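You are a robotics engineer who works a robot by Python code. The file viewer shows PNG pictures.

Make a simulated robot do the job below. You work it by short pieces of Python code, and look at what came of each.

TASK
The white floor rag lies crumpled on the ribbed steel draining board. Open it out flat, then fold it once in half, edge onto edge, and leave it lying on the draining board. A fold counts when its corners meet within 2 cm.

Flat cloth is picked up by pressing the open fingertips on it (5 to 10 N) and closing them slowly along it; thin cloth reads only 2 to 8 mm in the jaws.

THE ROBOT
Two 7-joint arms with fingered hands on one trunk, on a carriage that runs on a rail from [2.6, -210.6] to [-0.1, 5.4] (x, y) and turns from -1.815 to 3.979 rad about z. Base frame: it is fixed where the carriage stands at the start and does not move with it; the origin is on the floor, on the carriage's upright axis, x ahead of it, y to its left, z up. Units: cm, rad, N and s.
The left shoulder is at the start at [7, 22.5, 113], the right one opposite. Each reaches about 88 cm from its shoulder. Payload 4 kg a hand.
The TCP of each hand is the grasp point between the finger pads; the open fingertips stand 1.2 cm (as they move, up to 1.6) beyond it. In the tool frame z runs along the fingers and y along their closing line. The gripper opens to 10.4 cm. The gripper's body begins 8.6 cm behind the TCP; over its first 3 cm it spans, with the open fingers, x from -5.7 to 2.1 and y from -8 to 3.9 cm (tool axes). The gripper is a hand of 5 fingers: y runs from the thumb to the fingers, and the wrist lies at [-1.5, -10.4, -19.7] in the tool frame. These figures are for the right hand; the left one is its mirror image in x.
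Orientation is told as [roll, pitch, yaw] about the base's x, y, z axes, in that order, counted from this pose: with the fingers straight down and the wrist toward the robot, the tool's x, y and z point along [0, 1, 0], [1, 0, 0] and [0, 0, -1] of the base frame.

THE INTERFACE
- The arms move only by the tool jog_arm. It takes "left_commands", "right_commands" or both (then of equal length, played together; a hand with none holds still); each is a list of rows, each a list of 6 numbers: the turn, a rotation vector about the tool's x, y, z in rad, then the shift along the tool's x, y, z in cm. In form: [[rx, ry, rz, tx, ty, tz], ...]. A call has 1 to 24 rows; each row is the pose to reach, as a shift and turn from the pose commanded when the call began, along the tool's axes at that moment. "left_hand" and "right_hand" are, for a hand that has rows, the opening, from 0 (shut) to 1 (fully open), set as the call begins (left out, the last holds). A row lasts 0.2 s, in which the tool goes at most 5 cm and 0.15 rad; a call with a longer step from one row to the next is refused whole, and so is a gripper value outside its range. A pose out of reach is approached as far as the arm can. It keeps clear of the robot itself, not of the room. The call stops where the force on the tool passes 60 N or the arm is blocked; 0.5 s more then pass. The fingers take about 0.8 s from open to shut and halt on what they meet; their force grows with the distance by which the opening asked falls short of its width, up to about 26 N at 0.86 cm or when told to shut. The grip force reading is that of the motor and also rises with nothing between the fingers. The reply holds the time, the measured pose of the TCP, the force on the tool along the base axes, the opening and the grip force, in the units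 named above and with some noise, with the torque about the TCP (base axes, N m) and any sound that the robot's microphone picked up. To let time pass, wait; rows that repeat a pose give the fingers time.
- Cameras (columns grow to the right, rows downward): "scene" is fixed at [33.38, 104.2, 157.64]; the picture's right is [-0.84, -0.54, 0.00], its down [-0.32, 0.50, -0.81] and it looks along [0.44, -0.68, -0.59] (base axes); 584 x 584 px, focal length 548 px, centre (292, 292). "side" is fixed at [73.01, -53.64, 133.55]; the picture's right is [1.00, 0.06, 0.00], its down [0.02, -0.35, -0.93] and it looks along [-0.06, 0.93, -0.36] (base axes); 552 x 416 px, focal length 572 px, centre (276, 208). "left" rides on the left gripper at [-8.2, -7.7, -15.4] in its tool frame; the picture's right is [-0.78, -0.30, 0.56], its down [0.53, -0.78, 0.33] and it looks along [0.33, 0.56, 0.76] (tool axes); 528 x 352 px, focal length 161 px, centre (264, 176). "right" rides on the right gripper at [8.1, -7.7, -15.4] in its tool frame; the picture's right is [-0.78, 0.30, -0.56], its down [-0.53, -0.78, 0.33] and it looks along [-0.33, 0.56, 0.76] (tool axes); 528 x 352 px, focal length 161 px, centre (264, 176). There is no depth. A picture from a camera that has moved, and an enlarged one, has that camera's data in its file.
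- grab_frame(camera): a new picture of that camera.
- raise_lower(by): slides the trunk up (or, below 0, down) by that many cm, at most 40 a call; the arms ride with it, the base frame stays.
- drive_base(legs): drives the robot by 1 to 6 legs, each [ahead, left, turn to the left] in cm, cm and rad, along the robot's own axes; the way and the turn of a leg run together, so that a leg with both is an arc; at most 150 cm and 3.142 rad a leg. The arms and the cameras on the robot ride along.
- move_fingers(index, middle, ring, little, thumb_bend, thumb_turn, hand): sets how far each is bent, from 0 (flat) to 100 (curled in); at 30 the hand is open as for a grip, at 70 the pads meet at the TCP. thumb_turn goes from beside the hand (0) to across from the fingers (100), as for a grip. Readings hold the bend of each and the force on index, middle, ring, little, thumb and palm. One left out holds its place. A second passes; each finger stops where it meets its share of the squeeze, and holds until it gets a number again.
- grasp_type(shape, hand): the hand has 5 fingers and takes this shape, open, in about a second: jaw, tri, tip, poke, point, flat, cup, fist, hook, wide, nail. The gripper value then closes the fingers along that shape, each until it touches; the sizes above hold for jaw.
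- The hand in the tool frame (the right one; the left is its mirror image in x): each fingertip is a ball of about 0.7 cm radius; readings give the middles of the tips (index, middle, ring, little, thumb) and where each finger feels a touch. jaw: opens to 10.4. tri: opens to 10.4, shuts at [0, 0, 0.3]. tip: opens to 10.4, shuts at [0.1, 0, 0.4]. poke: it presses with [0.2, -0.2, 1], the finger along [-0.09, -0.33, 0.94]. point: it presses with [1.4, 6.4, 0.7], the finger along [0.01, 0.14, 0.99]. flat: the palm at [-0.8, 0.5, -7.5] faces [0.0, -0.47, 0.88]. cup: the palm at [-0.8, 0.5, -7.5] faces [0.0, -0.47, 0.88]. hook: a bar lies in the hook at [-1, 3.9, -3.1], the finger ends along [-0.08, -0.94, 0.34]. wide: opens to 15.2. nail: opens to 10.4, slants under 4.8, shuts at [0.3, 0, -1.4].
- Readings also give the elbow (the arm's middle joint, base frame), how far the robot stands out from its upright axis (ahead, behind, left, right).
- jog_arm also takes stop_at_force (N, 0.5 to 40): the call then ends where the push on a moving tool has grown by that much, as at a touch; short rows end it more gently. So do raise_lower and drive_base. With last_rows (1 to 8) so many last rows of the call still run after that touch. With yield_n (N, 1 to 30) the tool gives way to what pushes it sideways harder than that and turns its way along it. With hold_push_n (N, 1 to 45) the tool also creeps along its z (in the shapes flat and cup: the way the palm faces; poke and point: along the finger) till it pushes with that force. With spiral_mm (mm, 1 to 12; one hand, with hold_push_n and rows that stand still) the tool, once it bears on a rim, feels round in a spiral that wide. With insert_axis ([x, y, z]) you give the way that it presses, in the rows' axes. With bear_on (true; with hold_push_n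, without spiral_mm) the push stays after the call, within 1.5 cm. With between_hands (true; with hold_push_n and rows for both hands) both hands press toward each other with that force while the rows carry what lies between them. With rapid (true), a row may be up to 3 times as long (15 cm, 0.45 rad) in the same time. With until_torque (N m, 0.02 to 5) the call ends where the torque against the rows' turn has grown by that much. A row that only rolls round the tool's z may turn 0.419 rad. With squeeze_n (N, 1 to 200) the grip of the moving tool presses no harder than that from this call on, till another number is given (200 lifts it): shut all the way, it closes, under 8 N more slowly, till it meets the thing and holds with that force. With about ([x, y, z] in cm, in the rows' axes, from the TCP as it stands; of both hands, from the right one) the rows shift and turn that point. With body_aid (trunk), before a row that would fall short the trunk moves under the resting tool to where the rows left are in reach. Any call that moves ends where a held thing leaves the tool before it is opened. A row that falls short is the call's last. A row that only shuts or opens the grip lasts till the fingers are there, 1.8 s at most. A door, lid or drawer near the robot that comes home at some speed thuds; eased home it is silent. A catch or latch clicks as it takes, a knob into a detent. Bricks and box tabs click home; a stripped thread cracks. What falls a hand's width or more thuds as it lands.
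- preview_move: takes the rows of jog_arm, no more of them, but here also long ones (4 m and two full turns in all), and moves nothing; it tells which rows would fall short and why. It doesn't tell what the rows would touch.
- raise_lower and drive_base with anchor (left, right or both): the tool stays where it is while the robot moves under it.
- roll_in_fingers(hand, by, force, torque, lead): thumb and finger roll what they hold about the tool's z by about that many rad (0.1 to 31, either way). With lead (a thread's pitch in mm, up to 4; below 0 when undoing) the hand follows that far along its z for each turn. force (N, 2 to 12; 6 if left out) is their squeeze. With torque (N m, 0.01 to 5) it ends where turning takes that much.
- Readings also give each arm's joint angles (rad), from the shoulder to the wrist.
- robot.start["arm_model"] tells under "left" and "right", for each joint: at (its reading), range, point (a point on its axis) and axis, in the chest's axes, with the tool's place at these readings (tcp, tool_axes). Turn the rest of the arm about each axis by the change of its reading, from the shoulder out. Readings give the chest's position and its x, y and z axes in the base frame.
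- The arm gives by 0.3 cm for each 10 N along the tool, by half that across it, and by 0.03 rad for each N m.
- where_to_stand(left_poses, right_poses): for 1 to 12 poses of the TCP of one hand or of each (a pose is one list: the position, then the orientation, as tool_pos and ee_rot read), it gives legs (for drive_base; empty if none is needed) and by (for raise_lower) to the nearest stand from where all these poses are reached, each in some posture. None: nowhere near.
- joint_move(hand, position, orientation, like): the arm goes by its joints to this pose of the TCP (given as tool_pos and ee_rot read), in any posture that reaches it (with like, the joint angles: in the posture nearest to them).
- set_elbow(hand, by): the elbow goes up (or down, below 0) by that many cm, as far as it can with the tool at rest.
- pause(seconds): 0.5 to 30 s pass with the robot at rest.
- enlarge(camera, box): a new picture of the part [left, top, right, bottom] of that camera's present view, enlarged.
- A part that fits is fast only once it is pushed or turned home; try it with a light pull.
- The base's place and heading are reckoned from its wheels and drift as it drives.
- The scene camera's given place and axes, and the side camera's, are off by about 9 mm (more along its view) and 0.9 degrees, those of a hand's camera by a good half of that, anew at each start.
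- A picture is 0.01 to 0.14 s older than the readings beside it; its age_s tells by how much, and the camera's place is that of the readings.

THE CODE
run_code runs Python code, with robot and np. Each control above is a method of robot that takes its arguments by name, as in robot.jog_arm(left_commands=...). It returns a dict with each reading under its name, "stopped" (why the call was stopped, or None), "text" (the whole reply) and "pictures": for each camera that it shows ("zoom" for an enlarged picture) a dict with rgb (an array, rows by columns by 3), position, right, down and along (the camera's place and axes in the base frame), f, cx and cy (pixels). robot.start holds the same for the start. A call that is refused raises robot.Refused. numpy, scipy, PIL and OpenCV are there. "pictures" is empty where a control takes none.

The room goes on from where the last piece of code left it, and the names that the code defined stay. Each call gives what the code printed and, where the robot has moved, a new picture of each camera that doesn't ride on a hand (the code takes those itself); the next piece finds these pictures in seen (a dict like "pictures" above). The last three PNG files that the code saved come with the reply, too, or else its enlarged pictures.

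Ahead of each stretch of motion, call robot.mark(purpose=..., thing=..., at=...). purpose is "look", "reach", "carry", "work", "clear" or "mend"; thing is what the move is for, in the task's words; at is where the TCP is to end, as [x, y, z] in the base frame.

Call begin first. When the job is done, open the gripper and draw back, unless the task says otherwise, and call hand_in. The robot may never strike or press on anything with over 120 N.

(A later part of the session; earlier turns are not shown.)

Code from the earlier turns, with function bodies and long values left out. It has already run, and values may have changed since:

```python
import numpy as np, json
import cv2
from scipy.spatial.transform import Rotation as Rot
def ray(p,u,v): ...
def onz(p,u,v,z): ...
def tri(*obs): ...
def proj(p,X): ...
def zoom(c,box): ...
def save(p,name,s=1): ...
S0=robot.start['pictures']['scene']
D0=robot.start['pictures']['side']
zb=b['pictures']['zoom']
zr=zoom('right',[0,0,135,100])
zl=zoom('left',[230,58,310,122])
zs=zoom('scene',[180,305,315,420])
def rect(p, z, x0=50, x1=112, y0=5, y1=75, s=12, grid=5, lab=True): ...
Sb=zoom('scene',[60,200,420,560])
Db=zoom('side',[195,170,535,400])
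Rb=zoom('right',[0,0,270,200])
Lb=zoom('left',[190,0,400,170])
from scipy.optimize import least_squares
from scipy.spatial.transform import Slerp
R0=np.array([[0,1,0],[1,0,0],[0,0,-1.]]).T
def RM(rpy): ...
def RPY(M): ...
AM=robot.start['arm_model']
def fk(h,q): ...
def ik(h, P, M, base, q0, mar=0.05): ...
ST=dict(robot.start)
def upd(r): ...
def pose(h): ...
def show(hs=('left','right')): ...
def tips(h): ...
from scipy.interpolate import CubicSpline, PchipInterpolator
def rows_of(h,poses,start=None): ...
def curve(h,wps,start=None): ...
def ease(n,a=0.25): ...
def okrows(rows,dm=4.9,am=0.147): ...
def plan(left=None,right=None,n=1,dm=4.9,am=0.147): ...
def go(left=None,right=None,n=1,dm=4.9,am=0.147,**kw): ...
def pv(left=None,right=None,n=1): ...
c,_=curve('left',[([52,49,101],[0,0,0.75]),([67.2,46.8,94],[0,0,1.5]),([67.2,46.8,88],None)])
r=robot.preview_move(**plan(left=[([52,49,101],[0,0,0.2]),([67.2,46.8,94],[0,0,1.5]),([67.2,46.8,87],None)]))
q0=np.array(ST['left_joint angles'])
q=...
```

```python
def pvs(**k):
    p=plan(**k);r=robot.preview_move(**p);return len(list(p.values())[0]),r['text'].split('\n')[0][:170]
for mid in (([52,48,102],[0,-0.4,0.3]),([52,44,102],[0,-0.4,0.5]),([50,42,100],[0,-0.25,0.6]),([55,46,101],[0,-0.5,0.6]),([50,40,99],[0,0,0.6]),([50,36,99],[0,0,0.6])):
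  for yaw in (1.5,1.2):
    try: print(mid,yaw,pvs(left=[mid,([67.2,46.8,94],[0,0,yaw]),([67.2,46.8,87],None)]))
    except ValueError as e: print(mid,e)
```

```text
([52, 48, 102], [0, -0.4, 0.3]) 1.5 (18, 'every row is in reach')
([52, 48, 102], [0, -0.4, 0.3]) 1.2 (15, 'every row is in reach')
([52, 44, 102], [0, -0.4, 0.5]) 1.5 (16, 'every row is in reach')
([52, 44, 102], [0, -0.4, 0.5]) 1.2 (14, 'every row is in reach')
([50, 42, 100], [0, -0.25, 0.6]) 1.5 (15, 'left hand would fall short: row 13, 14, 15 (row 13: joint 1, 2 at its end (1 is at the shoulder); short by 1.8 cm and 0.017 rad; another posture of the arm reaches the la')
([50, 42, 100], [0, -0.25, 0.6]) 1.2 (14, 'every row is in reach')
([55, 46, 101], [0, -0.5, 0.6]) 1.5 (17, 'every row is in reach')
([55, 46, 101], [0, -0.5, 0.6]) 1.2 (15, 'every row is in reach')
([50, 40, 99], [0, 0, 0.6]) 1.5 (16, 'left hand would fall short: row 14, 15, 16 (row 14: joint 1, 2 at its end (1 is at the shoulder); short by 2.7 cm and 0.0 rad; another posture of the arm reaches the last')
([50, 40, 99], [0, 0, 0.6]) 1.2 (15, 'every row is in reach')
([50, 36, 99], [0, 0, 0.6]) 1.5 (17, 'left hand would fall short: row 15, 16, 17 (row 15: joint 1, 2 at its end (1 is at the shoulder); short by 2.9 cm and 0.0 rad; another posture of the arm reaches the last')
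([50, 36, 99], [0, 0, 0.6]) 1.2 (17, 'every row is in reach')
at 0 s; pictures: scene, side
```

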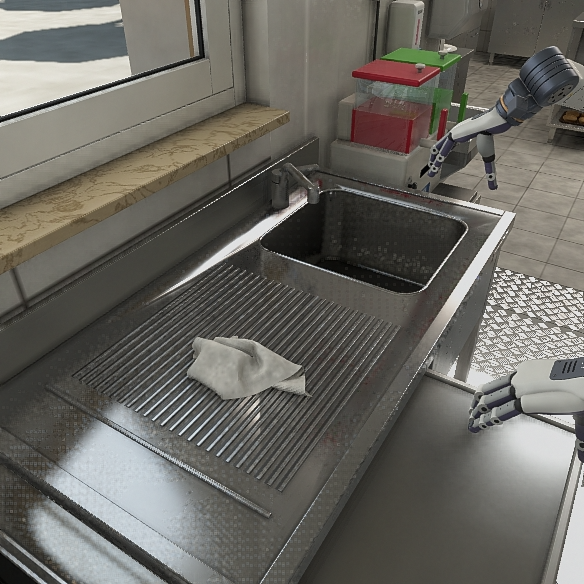

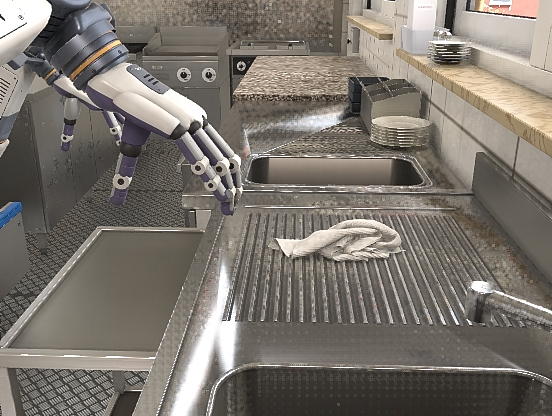

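```python
w=[([54,46,101],[0,-0.46,0.58]),([67.2,46.6,93.5],[0,0,1.5])]
print(pvs(left=w+[([67.2,46.6,87],None)]))
robot.mark(purpose='reach',thing='white floor rag',at=[67.2,46.6,88])
r=go(left=w,left_hand=0.55);show(['left'])
print(tips('left'))
L=robot.grab_frame(camera='left')['pictures']['left']
def around(c,p,X,half):
    u,v=proj(p,X);asp=p['rgb'].shape[1]/p['rgb'].shape[0];H,W=p['rgb'].shape[:2]
    hw=half*asp;u=min(max(u,hw),W-hw);v=min(max(v,half),H-half)
    return zoom(c,[u-hw,v-half,u+hw,v+half])
def marks(p,pts,s=2,col=(255,0,0),labels=None):
    im=cv2.resize(np.ascontiguousarray(p['rgb']),None,fx=s,fy=s,interpolation=cv2.INTER_CUBIC)
    for i,X in enumerate(pts):
        u,v=proj(p,X)*s;cv2.drawMarker(im,(int(u),int(v)),col,cv2.MARKER_CROSS,9,1)
        if labels: cv2.putText(im,str(labels[i]),(int(u)+4,int(v)-4),0,0.45,col,1)
    return im
zl=around('left',L,[67,46.6,90],55);zs=around('scene',S0,[67,46.6,91],50);zd=around('side',D0,[67,46.6,91],35)
T=tips('left')
save(marks(zl,T),'zl.png');save(marks(zs,T),'zs.png');save(marks(zd,T),'zd.png')
```

```text
(17, 'every row is in reach')
t 3.8 stopped None base [-0.07, -0.29, 0.002] chest [0.0, 0.02, 112.98]
left [67.1, 46.62, 93.59] [0.0, -0.005, 1.503] F [-0.7, -0.1, 0.2] w 5.67 gf 0.0 ff [0.0, 0.1, 0.0, 0.0, 0.1, 0.0] q [1.136, 0.511, -0.506, 1.019, 0.042, -1.92, 1.347] el [35.04, 38.11, 102.03]
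[[67.94 50.09 93.18]
 [66.27 50.28 93.24]
 [64.65 50.35 93.57]
 [63.07 50.77 94.88]
 [66.93 43.03 93.27]]
at 4 s; pictures: scene, side, zl.png, zs.png, zd.png
```

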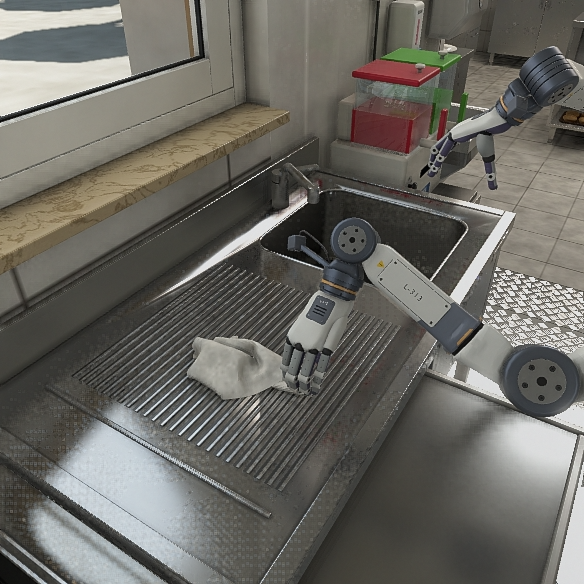

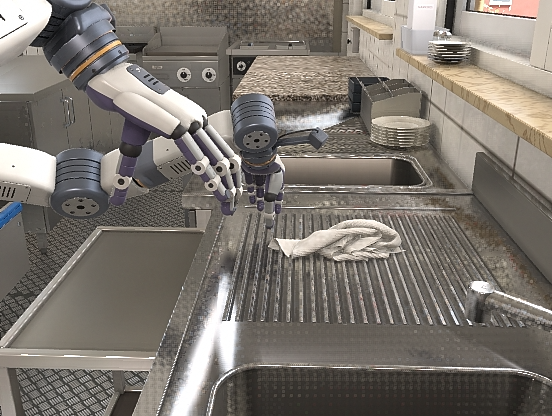

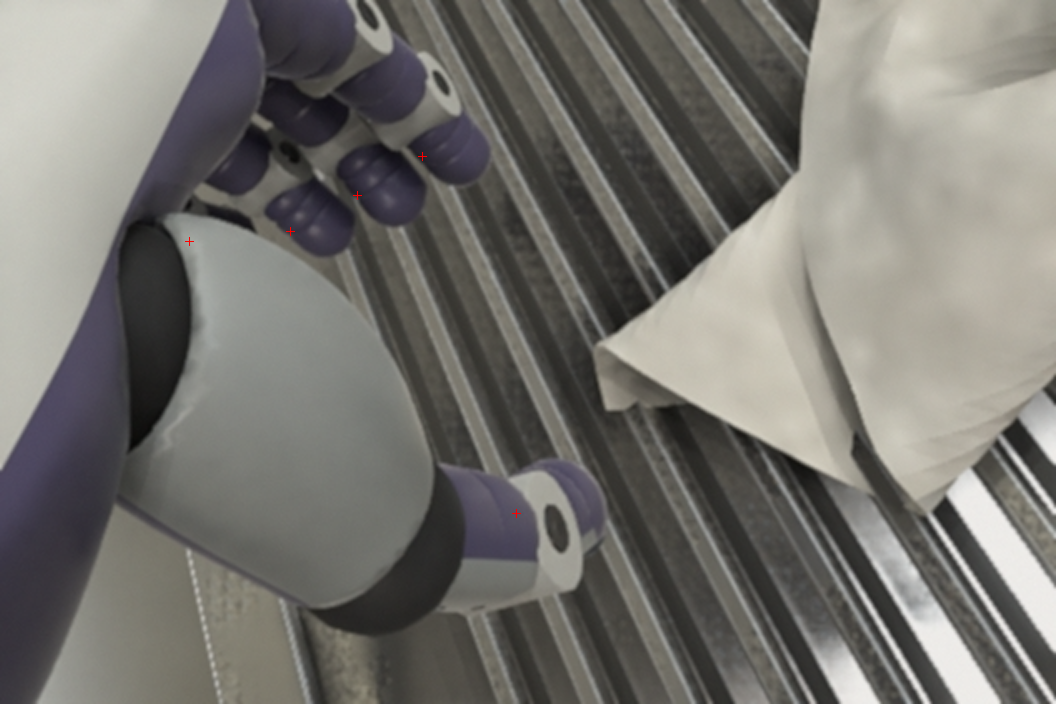

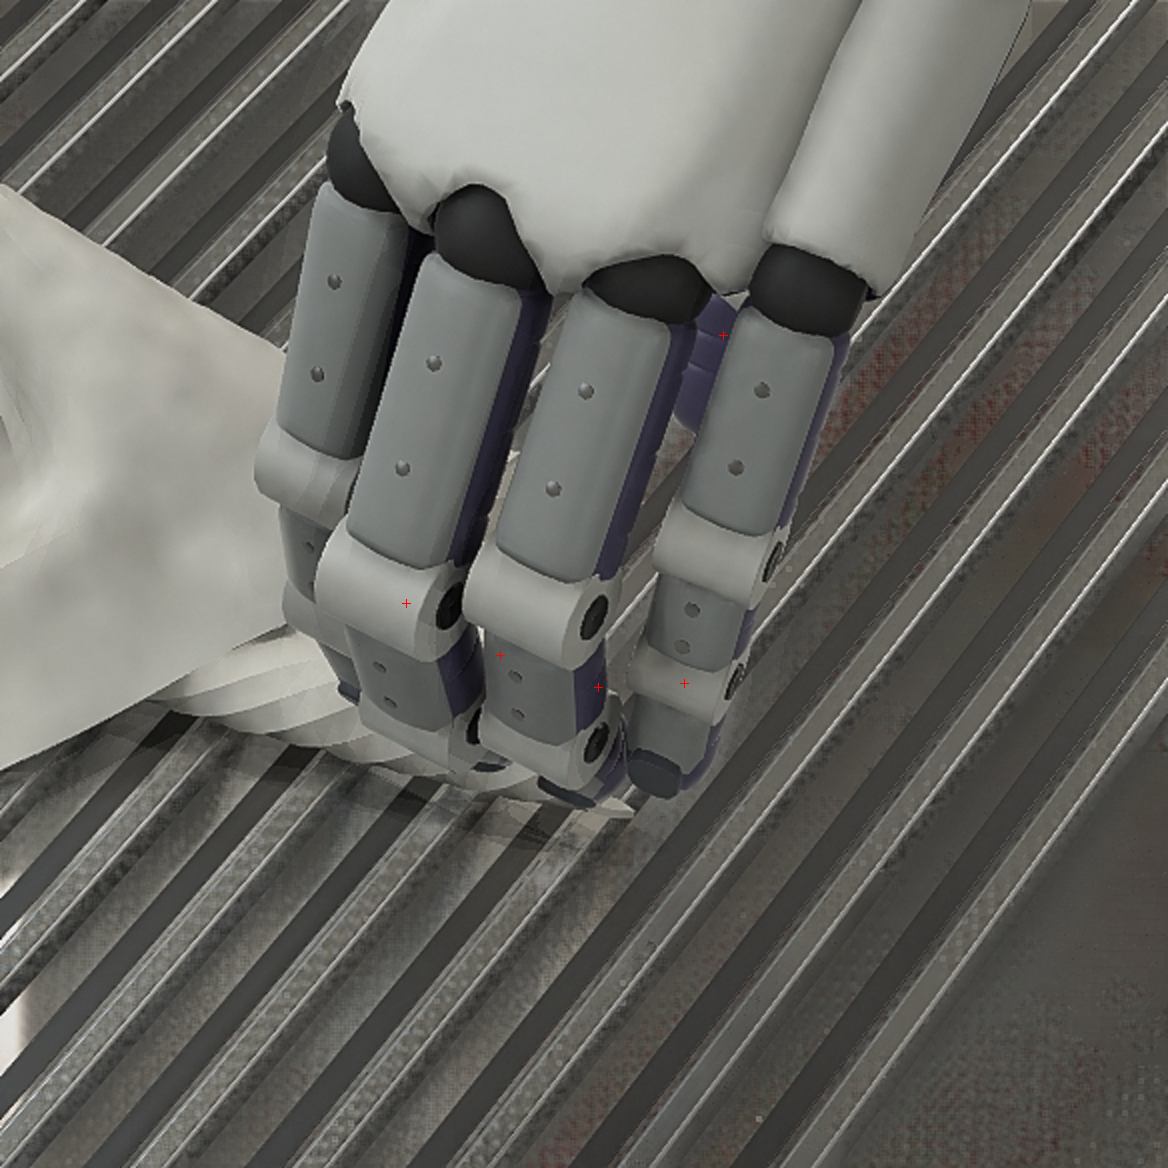

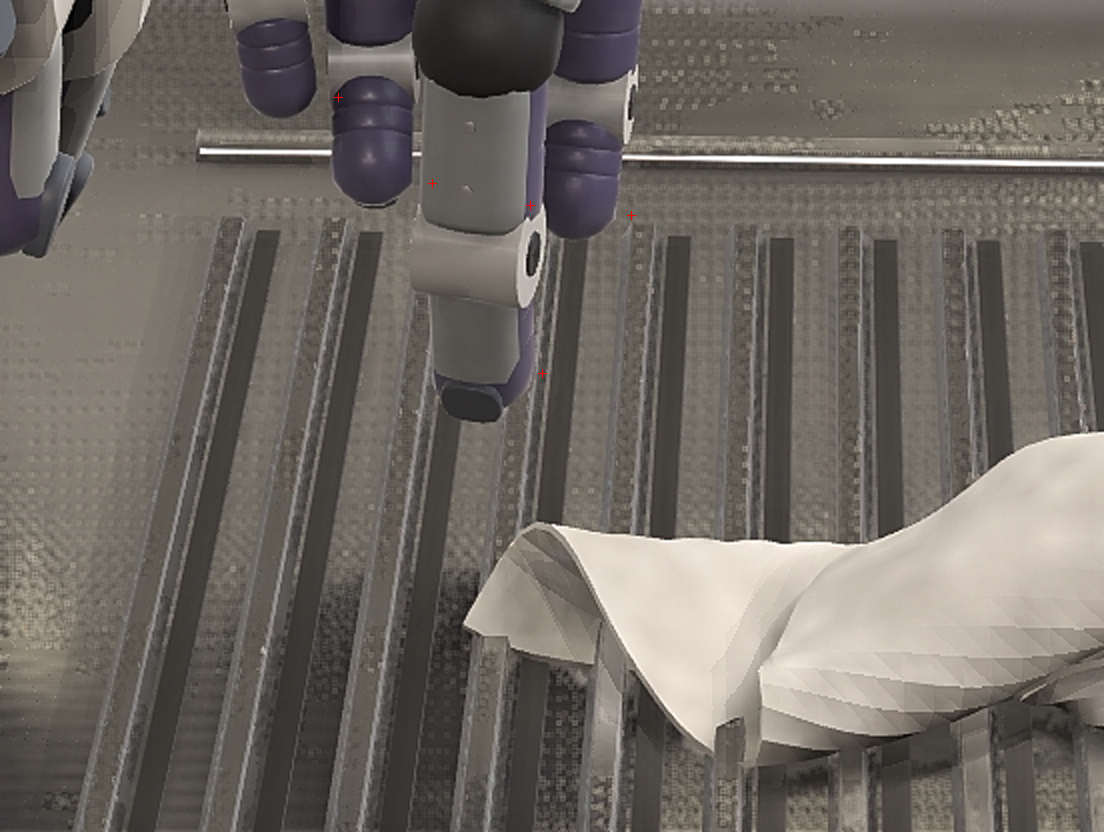

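```python
CAL={}  # camera -> 6 corrections (cam frame)
OBS=[]  # (cam, picture meta, u, v, point or name, sigma cm)
def meta(p): return {k:v for k,v in p.items() if k!='rgb'}
def ob(c,p,u,v,X,sig=0.12,s=2): OBS.append((c,meta(p),u/s,v/s,X if isinstance(X,str) else np.array(X,float),sig))
for i,uv in ((0,(462,155)),(1,(397,197)),(2,(325,227)),(4,(567,498))): ob('left',zl,*uv,T[i],0.08)
for i,uv in ((0,(581,203)),(2,(372,165)),(3,(279,82)),(4,(483,372))): ob('side',zd,*uv,T[i])
for i,uv in ((3,(675,752)),(2,(585,762))): ob('scene',zs,*uv,T[i],0.2)
ob('left',zl,608,410,'A');ob('side',zd,463,626,'A');ob('scene',zs,634,815,'A')
zl1,zs1,zd1=zl,zs,zd
for c,p,pts in (('scene',Sb,dict(nl=(60.4,65.2),nr=(60.8,20.7),fr=(104.8,21.6),fl=(105.2,65.8))),('side',Db,dict(nl=(59.7,64.6),nr=(60.4,20.1),fr=(105.4,21.0),fl=(104.8,65.8))),('left',Lb,dict(nl=(60.2,63.0),nr=(60.4,19.8),fr=(104,20.1))),('right',Rb,dict(nr=(61.9,19.4),fr=(106.5,19.9)))):
    for n,xy in pts.items(): ob(c,p,*proj(p,[*xy,87]),n,0.3,1)
TR=tips('right');R=robot.grab_frame(camera='right')['pictures']['right']
zr=around('right',R,TR[[0,4]].mean(0),70);zs=around('scene',S0,TR[[1,4]].mean(0),49);zd=around('side',D0,TR[[1,4]].mean(0),60)
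save(marks(zr,TR),'zl.png');save(marks(zs,TR),'zs.png');save(marks(zd,TR),'zd.png')
```

```text
at 4 s; pictures: zl.png, zs.png, zd.png
```

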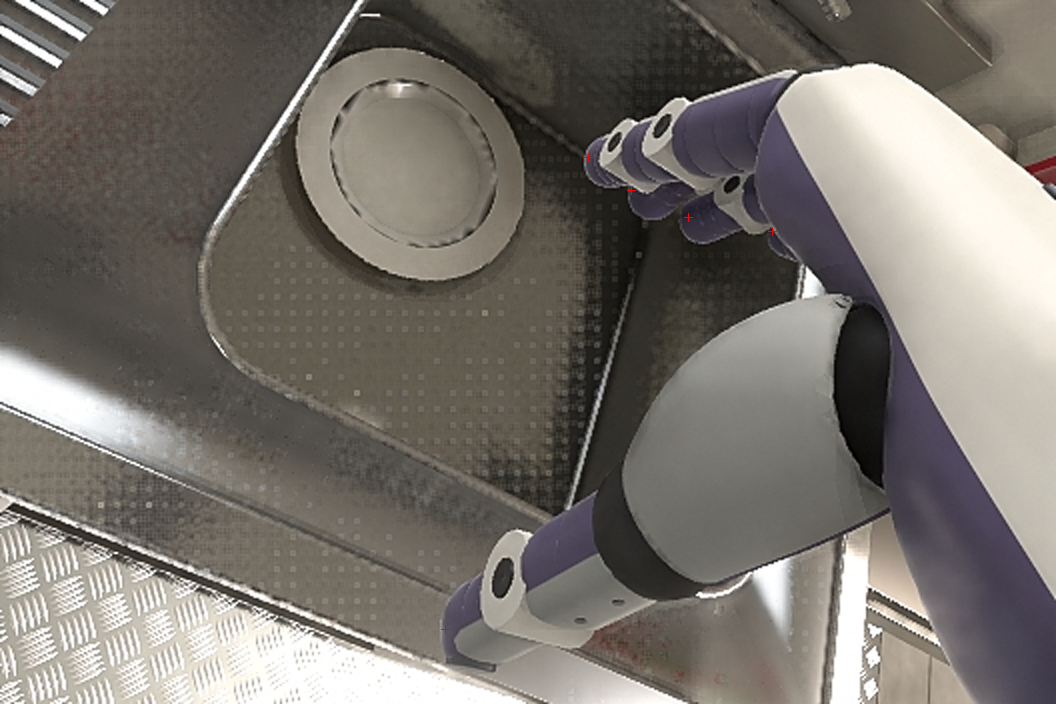

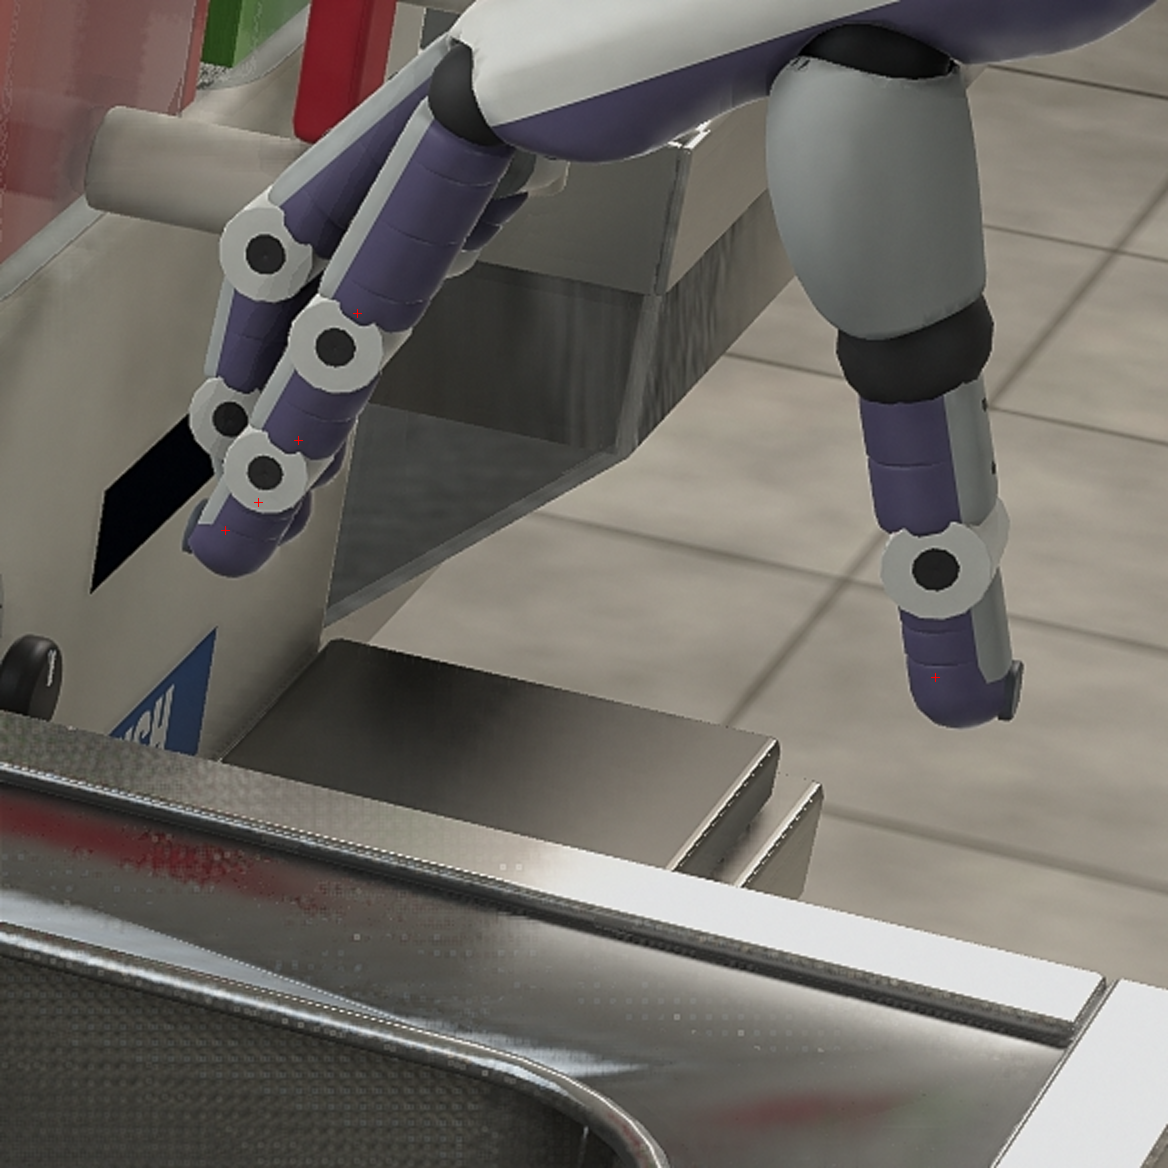

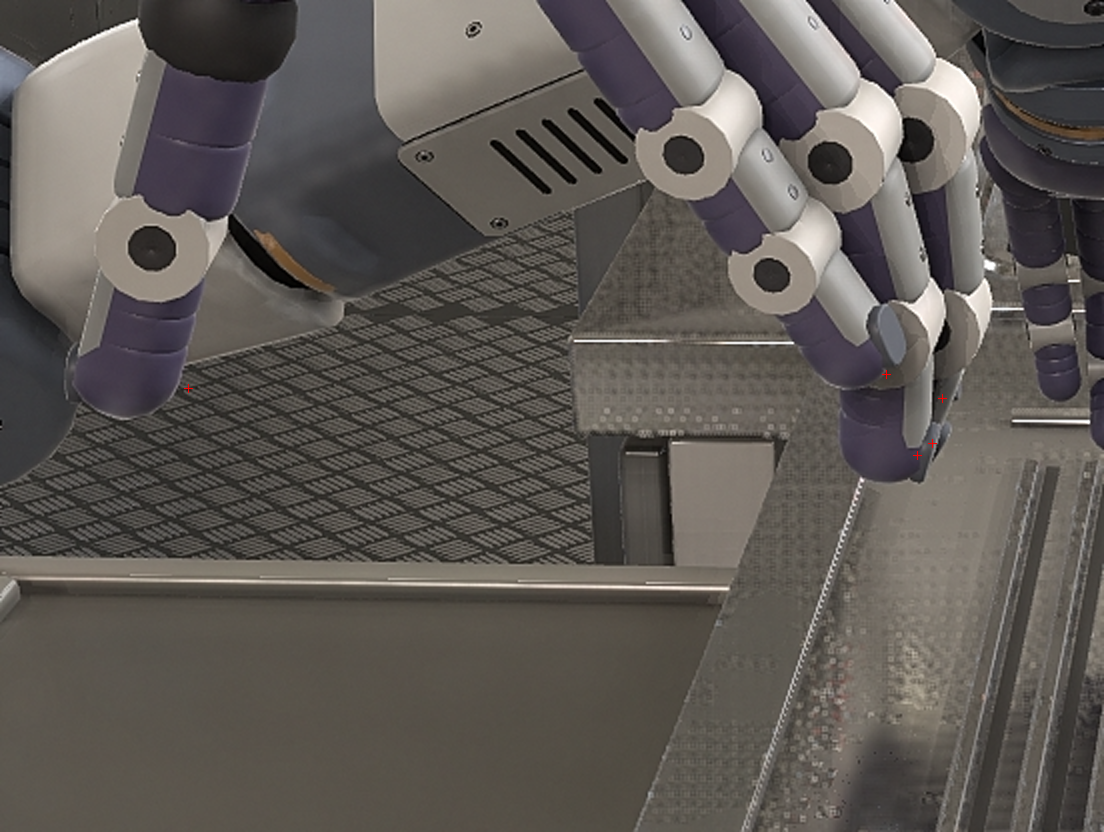

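```python
for i,uv in ((0,(607,162)),(1,(653,197)),(2,(703,220)),(4,(477,632))): ob('right',zr,*uv,TR[i],0.1)
for i,uv in ((0,(233,535)),(4,(957,681))): ob('scene',zs,*uv,TR[i])
for i,uv in ((2,(886,437)),(3,(848,345)),(4,(130,366))): ob('side',zd,*uv,TR[i])
def corr(c,p,x=None):
    x=CAL.get(c,np.zeros(6)) if x is None else x
    B=np.array([p['right'],p['down'],p['along']],float).T
    B2=B@cv2.Rodrigues(np.array(x[3:],float))[0]
    q=dict(p);q.update(position=np.array(p['position'])+B@x[:3],right=B2[:,0],down=B2[:,1],along=B2[:,2]);return q
CN=['scene','side','left','right']
def calib(verbose=True):
    names=sorted({o[4] for o in OBS if isinstance(o[4],str)})
    x0=np.r_[np.zeros(24),np.concatenate([tri(*[(o[1],o[2],o[3]) for o in OBS if isinstance(o[4],str) and o[4]==n])[0] for n in names])]
    pr=np.r_[[.6,.6,1,.01,.01,.01]*2,[.35,.35,.5,.006,.006,.006]*2]
    def f(x):
        out=[]
        for c,p,u,v,X,s in OBS:
            i=CN.index(c);q=corr(c,p,x[6*i:6*i+6])
            if isinstance(X,str): j=24+3*names.index(X);X=x[j:j+3]
            out+=list((proj(q,X)-[u,v])/q['f']*((X-q['position'])@q['along'])/s)
        zz=[x[24+3*names.index(n)+2] for n in('nl','nr','fr','fl')]
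        return np.r_[out,x[:24]/pr,(np.array(zz)-np.mean(zz))/0.05]
    s=least_squares(f,x0,loss='soft_l1',f_scale=2)
    for i,c in enumerate(CN): CAL[c]=s.x[6*i:6*i+6];print(c,CAL[c][:3],np.degrees(CAL[c][3:]))
    for j,n in enumerate(names): print(n,s.x[24+3*j:27+3*j])
    r=f(s.x)[:2*len(OBS)].reshape(-1,2)
    if verbose: print([(o[0][:2],round(float(np.linalg.norm(e)*o[5]),2)) for o,e in zip(OBS,r)])
calib()
cl,cs,cd=corr('left',zl1),corr('scene',zs1),corr('side',zd1)
print('loop top',tri((cl,600/2,346/2),(cd,540/2,523/2)))
print('hem low',tri((cl,868/2,492/2),(cd,713/2,752/2)))
save(np.hstack([rect(cl,87,60,80,36,56,s=28,grid=1),rect(corr('right',Rb),87,60,80,36,56,s=28,grid=1)]),'a.png')
```

```text
scene [ 0.39 -0.23  1.93] [ 0.21 -0.06  0.24]
side [-0.08  0.44  1.29] [0.11 0.52 0.08]
left [-0.75  0.05 -0.31] [ 0.03 -0.11 -0.03]
right [-0.47 -0.18 -0.18] [-0.17 -0.2  -0.08]
A [66.36 45.97 87.48]
fl [105.26  64.46  87.18]
fr [105.31  20.36  87.18]
nl [60.91 63.93 87.17]
nr [61.32 19.9  87.17]
[('le', 0.02), ('le', 0.09), ('le', 0.11), ('le', 0.14), ('si', 0.09), ('si', 0.09), ('si', 0.03), ('si', 0.18), ('sc', 0.04), ('sc', 0.12), ('le', 0.03), ('si', 0.0), ('sc', 0.03), ('sc', 0.06), ('sc', 0.07), ('sc', 0.24), ('sc', 0.1), ('si', 0.06), ('si', 0.09), ('si', 0.1), ('si', 0.11), ('le', 0.07), ('le', 0.22), ('le', 0.07), ('ri', 0.23), ('ri', 0.16), ('ri', 0.03), ('ri', 0.09), ('ri', 0.11), ('ri', 0.07), ('sc', 0.04), ('sc', 0.03), ('si', 0.1), ('si', 0.06), ('si', 0.06)]
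loop top (array([67.47, 46.68, 89.03]), [0.09, 0.09])
hem low (array([70.43, 41.91, 87.32]), [0.06, 0.06])
at 4 s; pictures: a.png
```

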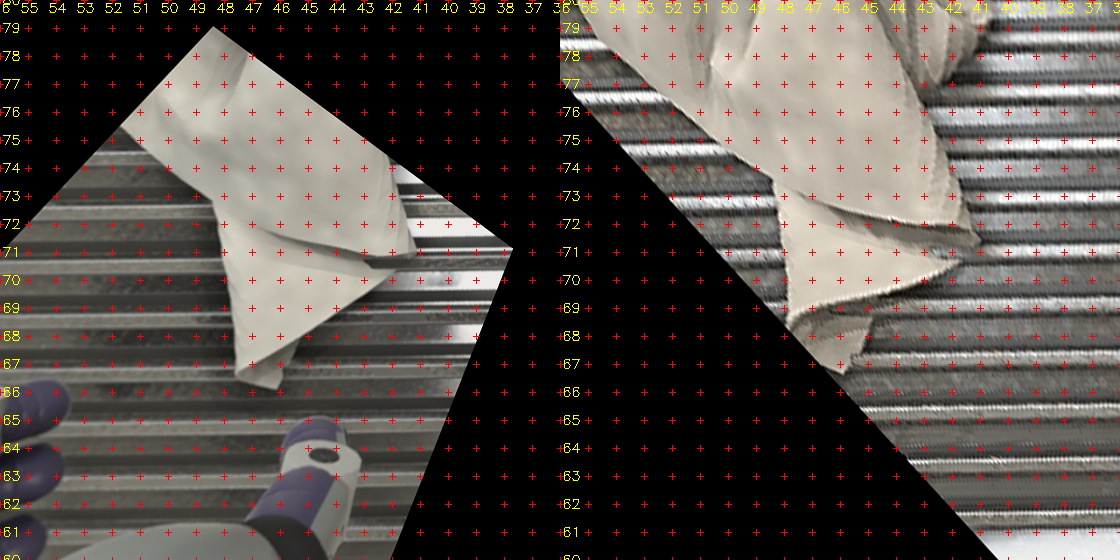

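```python
robot.mark(purpose='reach',thing='white floor rag',at=[68.0,46.3,88.3])
r=go(left=[([67.95,46.3,90.5],[0,0,1.56]),([68.0,46.3,87.7],None)],n=8,stop_at_force=4);show(['left'])
print(r['text'])
def snap(X,cams=('left','scene','side'),hs=dict(left=55,right=55,scene=50,side=35),pts=(),names=None):
    out={}
    for c in cams:
        p=robot.grab_frame(camera=c)['pictures'][c]
        z=corr(c,around(c,corr(c,p),X,hs[c]));out[c]=z;save(marks(z,pts,labels=names),c+'.png')
    return out
Z=snap([68,46.3,88.5],cams=('left','side'))
```

```text
t 7.1 stopped stopped in row 8 (left hand): the force on the tool changed by as much as was asked; the commanded pose now lies on the row's line, as far along as the tool got base [-0.07, -0.29, 0.002] chest [-0.04, -0.0, 112.97]
left [68.1, 46.31, 88.29] [0.0, 0.001, 1.554] F [-0.3, -0.2, 0.6] w 5.68 gf 0.1 ff [0.7, 0.0, 0.0, 0.0, 0.1, 0.1] q [1.096, 0.457, -0.499, 0.902, 0.012, -1.827, 1.433] el [35.08, 36.69, 100.45]
t: 7.1
left_tool_pos: [68.1, 46.31, 88.29]
left_ee_rot: [0.0, 0.001, 1.554]
left_contact_force: [-0.3, -0.2, 0.6]
left_wrist_torque: [0.0, -0.01, 0.02]
left_grip_width: 5.68
left_grasp_force: 0.1
left_shape: jaw
left_bend: [48.0, 48.0, 48.0, 48.0, 48.0, 100.0]
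left_finger forces: [0.7, 0.0, 0.0, 0.0, 0.1, 0.1]
left_fingertips: [[-0.6, 3.52, 0.43], [1.08, 3.59, 0.37], [2.7, 3.56, 0.04], [4.3, 3.87, -1.27], [-0.07, -3.6, 0.3]]
left_touch: [[-1.06, 3.77, 1.22], -, -, -, -]
left_joint angles: [1.096, 0.457, -0.499, 0.902, 0.012, -1.827, 1.433]
left_elbow: [35.08, 36.69, 100.45]
right_tool_pos: [59.41, 2.61, 112.61]
right_ee_rot: [0.003, 0.001, 0.0]
right_contact_force: [0.0, 0.4, -0.2]
right_wrist_torque: [0.03, -0.01, 0.02]
right_grip_width: 10.38
right_grasp_force: 0.0
right_shape: jaw
right_bend: [30.0, 30.0, 30.0, 30.0, 30.0, 97.0]
right_finger forces: [0.1, 0.1, 0.0, 0.0, 0.1, 0.0]
right_fingertips: [[0.59, 5.8, 0.31], [-1.07, 5.85, 0.42], [-2.8, 5.86, -0.06], [-4.29, 5.67, -1.87], [0.05, -5.9, 0.22]]
right_joint angles: [1.845, 0.215, -1.353, 1.456, -1.948, 1.655, -1.957]
right_elbow: [39.14, -27.98, 122.65]
left joints allow a turn about the tool's z of: [2.443, -0.349]
trunk travel left (down, up): [-62.5, 31.5]
robot x, y, heading: [-0.07, -0.29, 0.002]
stands out: [70.8, 22.8, 53.1, 232.7]
chest position: [-0.04, -0.0, 112.97]
chest axes: [[1.0, 0.0, 0.0003], [0.0, 1.0, 0.0002], [-0.0003, -0.0002, 1.0]]
stopped in row 8 (left hand): the force on the tool changed by as much as was asked; the commanded pose now lies on the row's line, as far along as the tool got
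at 7 s; pictures: scene, side, left.png, side.png
```

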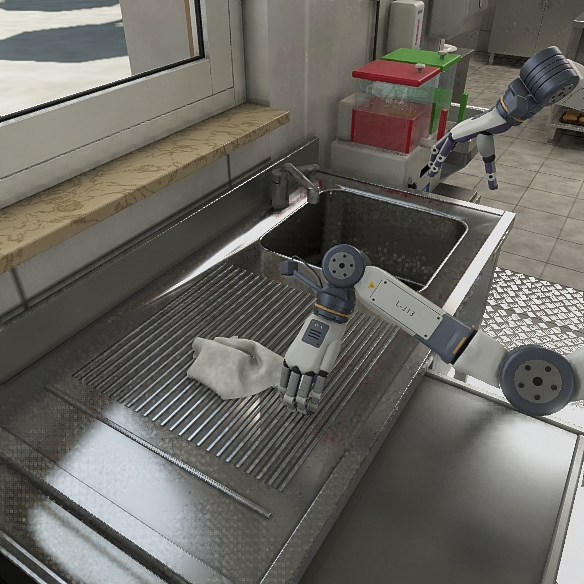

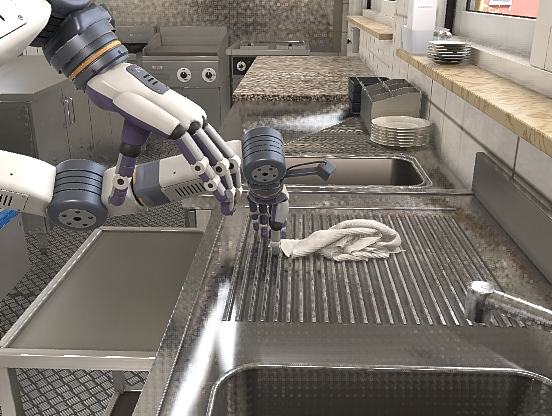

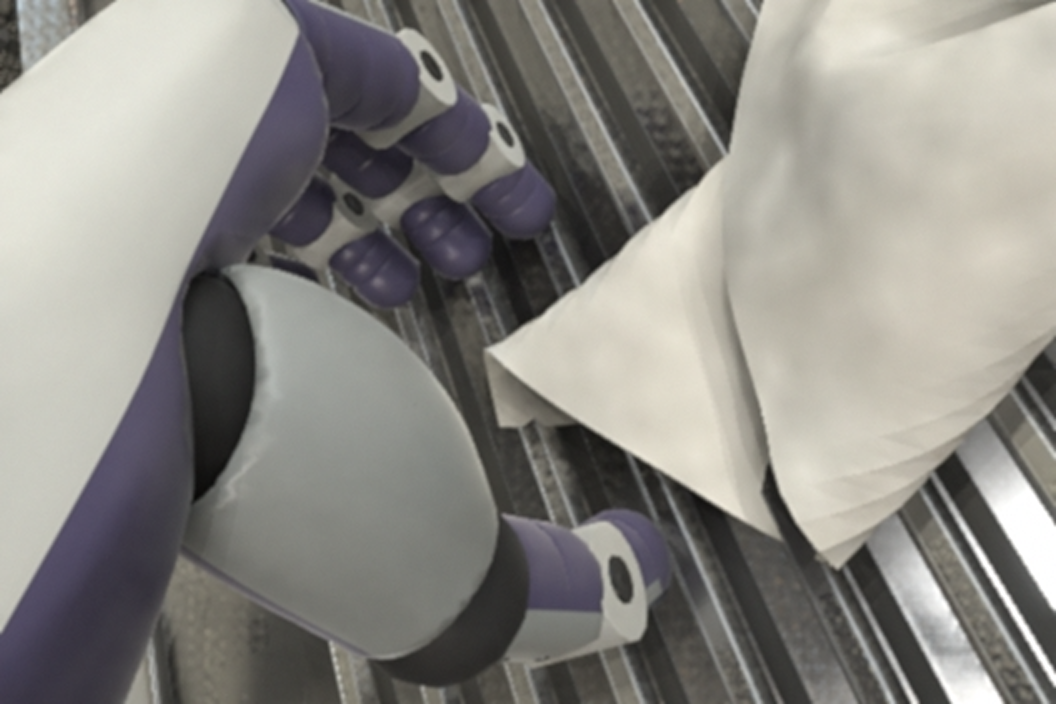

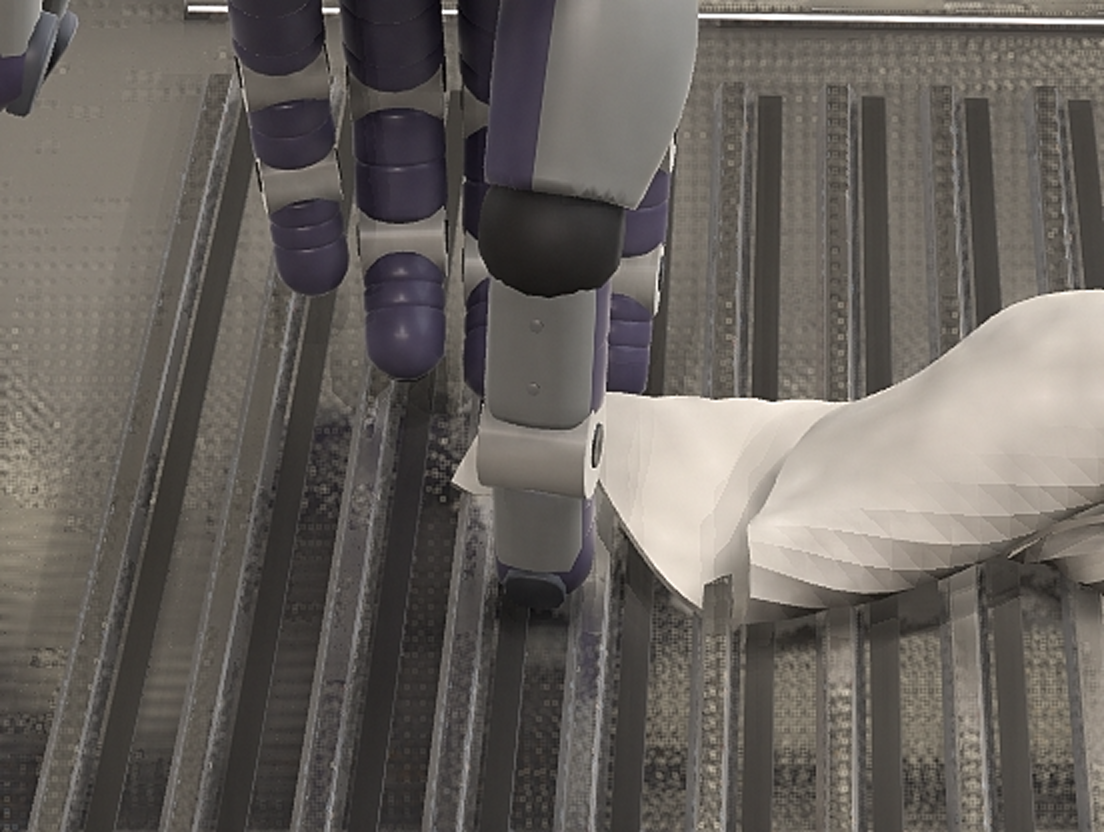

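```python
robot.mark(purpose='reach',thing='white floor rag',at=[68.1,46.3,88.2])
r=upd(robot.jog_arm(left_commands=[[0]*6]*5,left_hand=0,hold_push_n=4));show(['left']);print(ST['left_fingertips'],ST.get('left_touch'))
Z=snap([68,46.3,88.5],cams=('left','side'))
```

```text
t 10.1 stopped None base [-0.07, -0.29, 0.002] chest [-0.06, -0.01, 112.98]
left [68.08, 46.28, 88.3] [-0.002, 0.005, 1.554] F [-0.2, 0.0, 4.3] w 0.0 gf 25.8 ff [0.0, 0.0, 0.1, 0.0, 1.6, 0.1] q [1.096, 0.457, -0.497, 0.902, 0.014, -1.827, 1.433] el [35.08, 36.69, 100.45]
[[-0.54, 0.31, 0.48], [0.82, 0.17, 0.27], [2.67, 0.01, 0.07], [4.34, 0.08, -1.13], [0.1, -0.56, 0.34]] [None, None, None, None, [-0.22, -0.92, 1.18]]
at 10 s; pictures: scene, side, left.png, side.png
```

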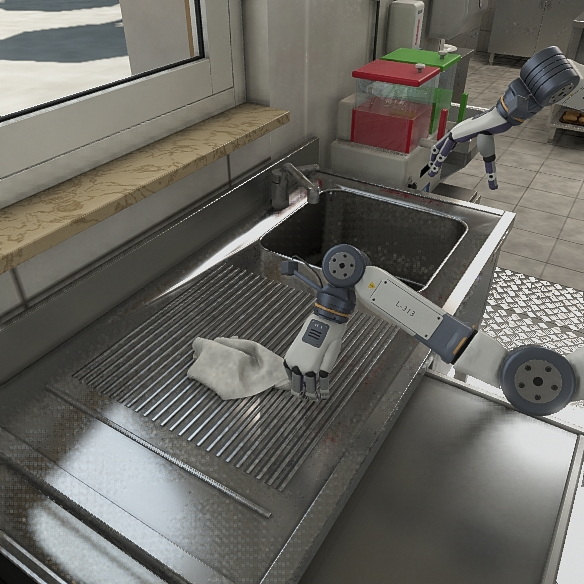

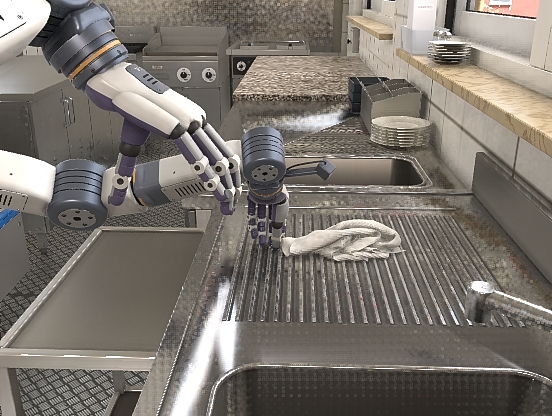

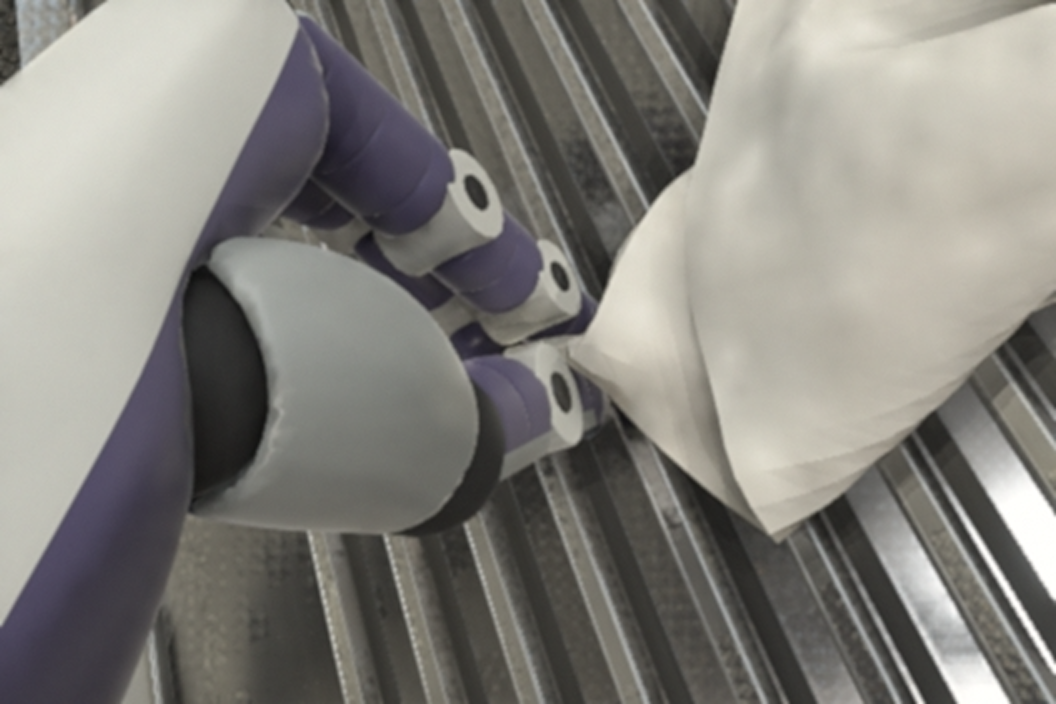

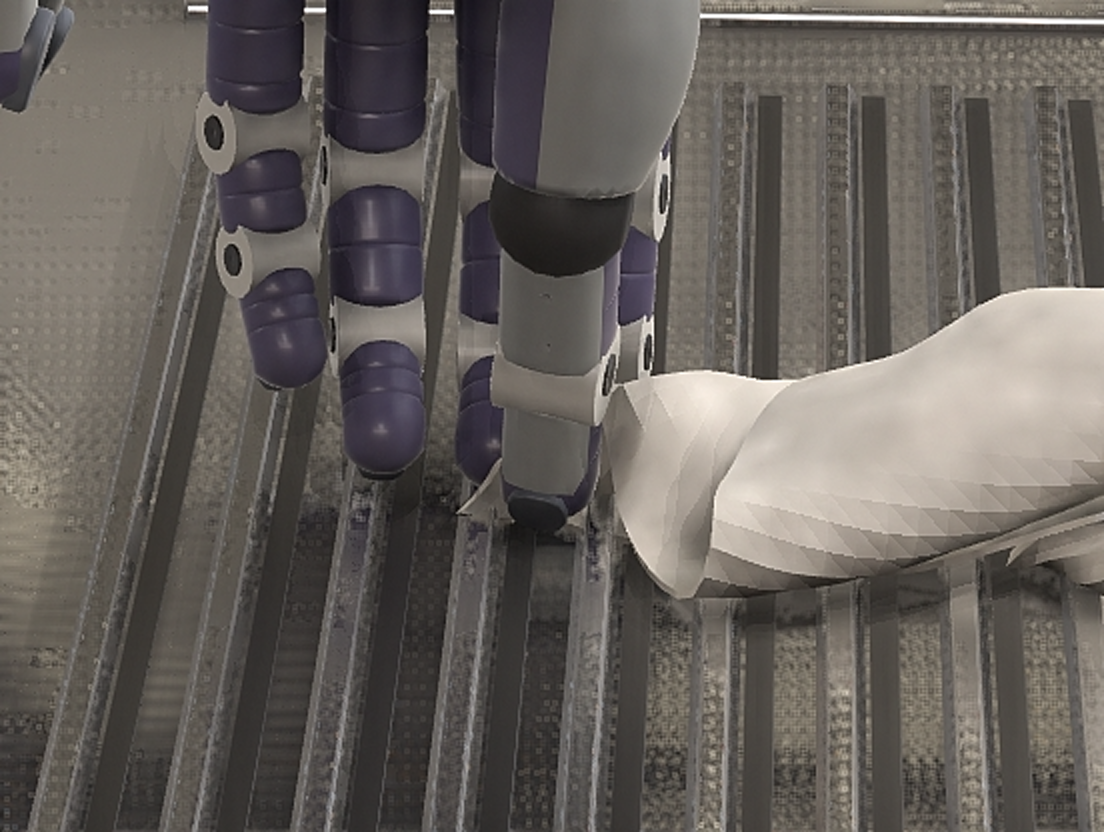

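```python
w=[([68.5,46,95],[0,-0.05,1.48]),([69,42,112],[0,-0.3,1.0]),([68,37,130],[0,-0.5,0.5])]
print(pvs(left=w,n=18))
robot.mark(purpose='work',thing='white floor rag',at=[68,37,130])
r=go(left=w,n=18);show(['left'])
Z=snap([68,37,110],cams=('scene','side','right'),hs=dict(scene=150,side=150,right=140))
```

```text
(18, 'every row is in reach')
t 14.1 stopped None base [-0.07, -0.29, 0.002] chest [0.0, -0.04, 113.25]
left [68.26, 36.84, 129.71] [0.002, -0.501, 0.503] F [0.7, 0.4, -0.1] w 0.0 gf 25.7 ff [0.0, 0.0, 0.0, 0.0, 0.1, 0.0] q [1.576, 0.543, -0.541, 1.401, 0.251, -1.752, 0.531] el [36.69, 39.2, 115.08]
at 16 s; pictures: scene, side, scene.png, side.png, right.png
```

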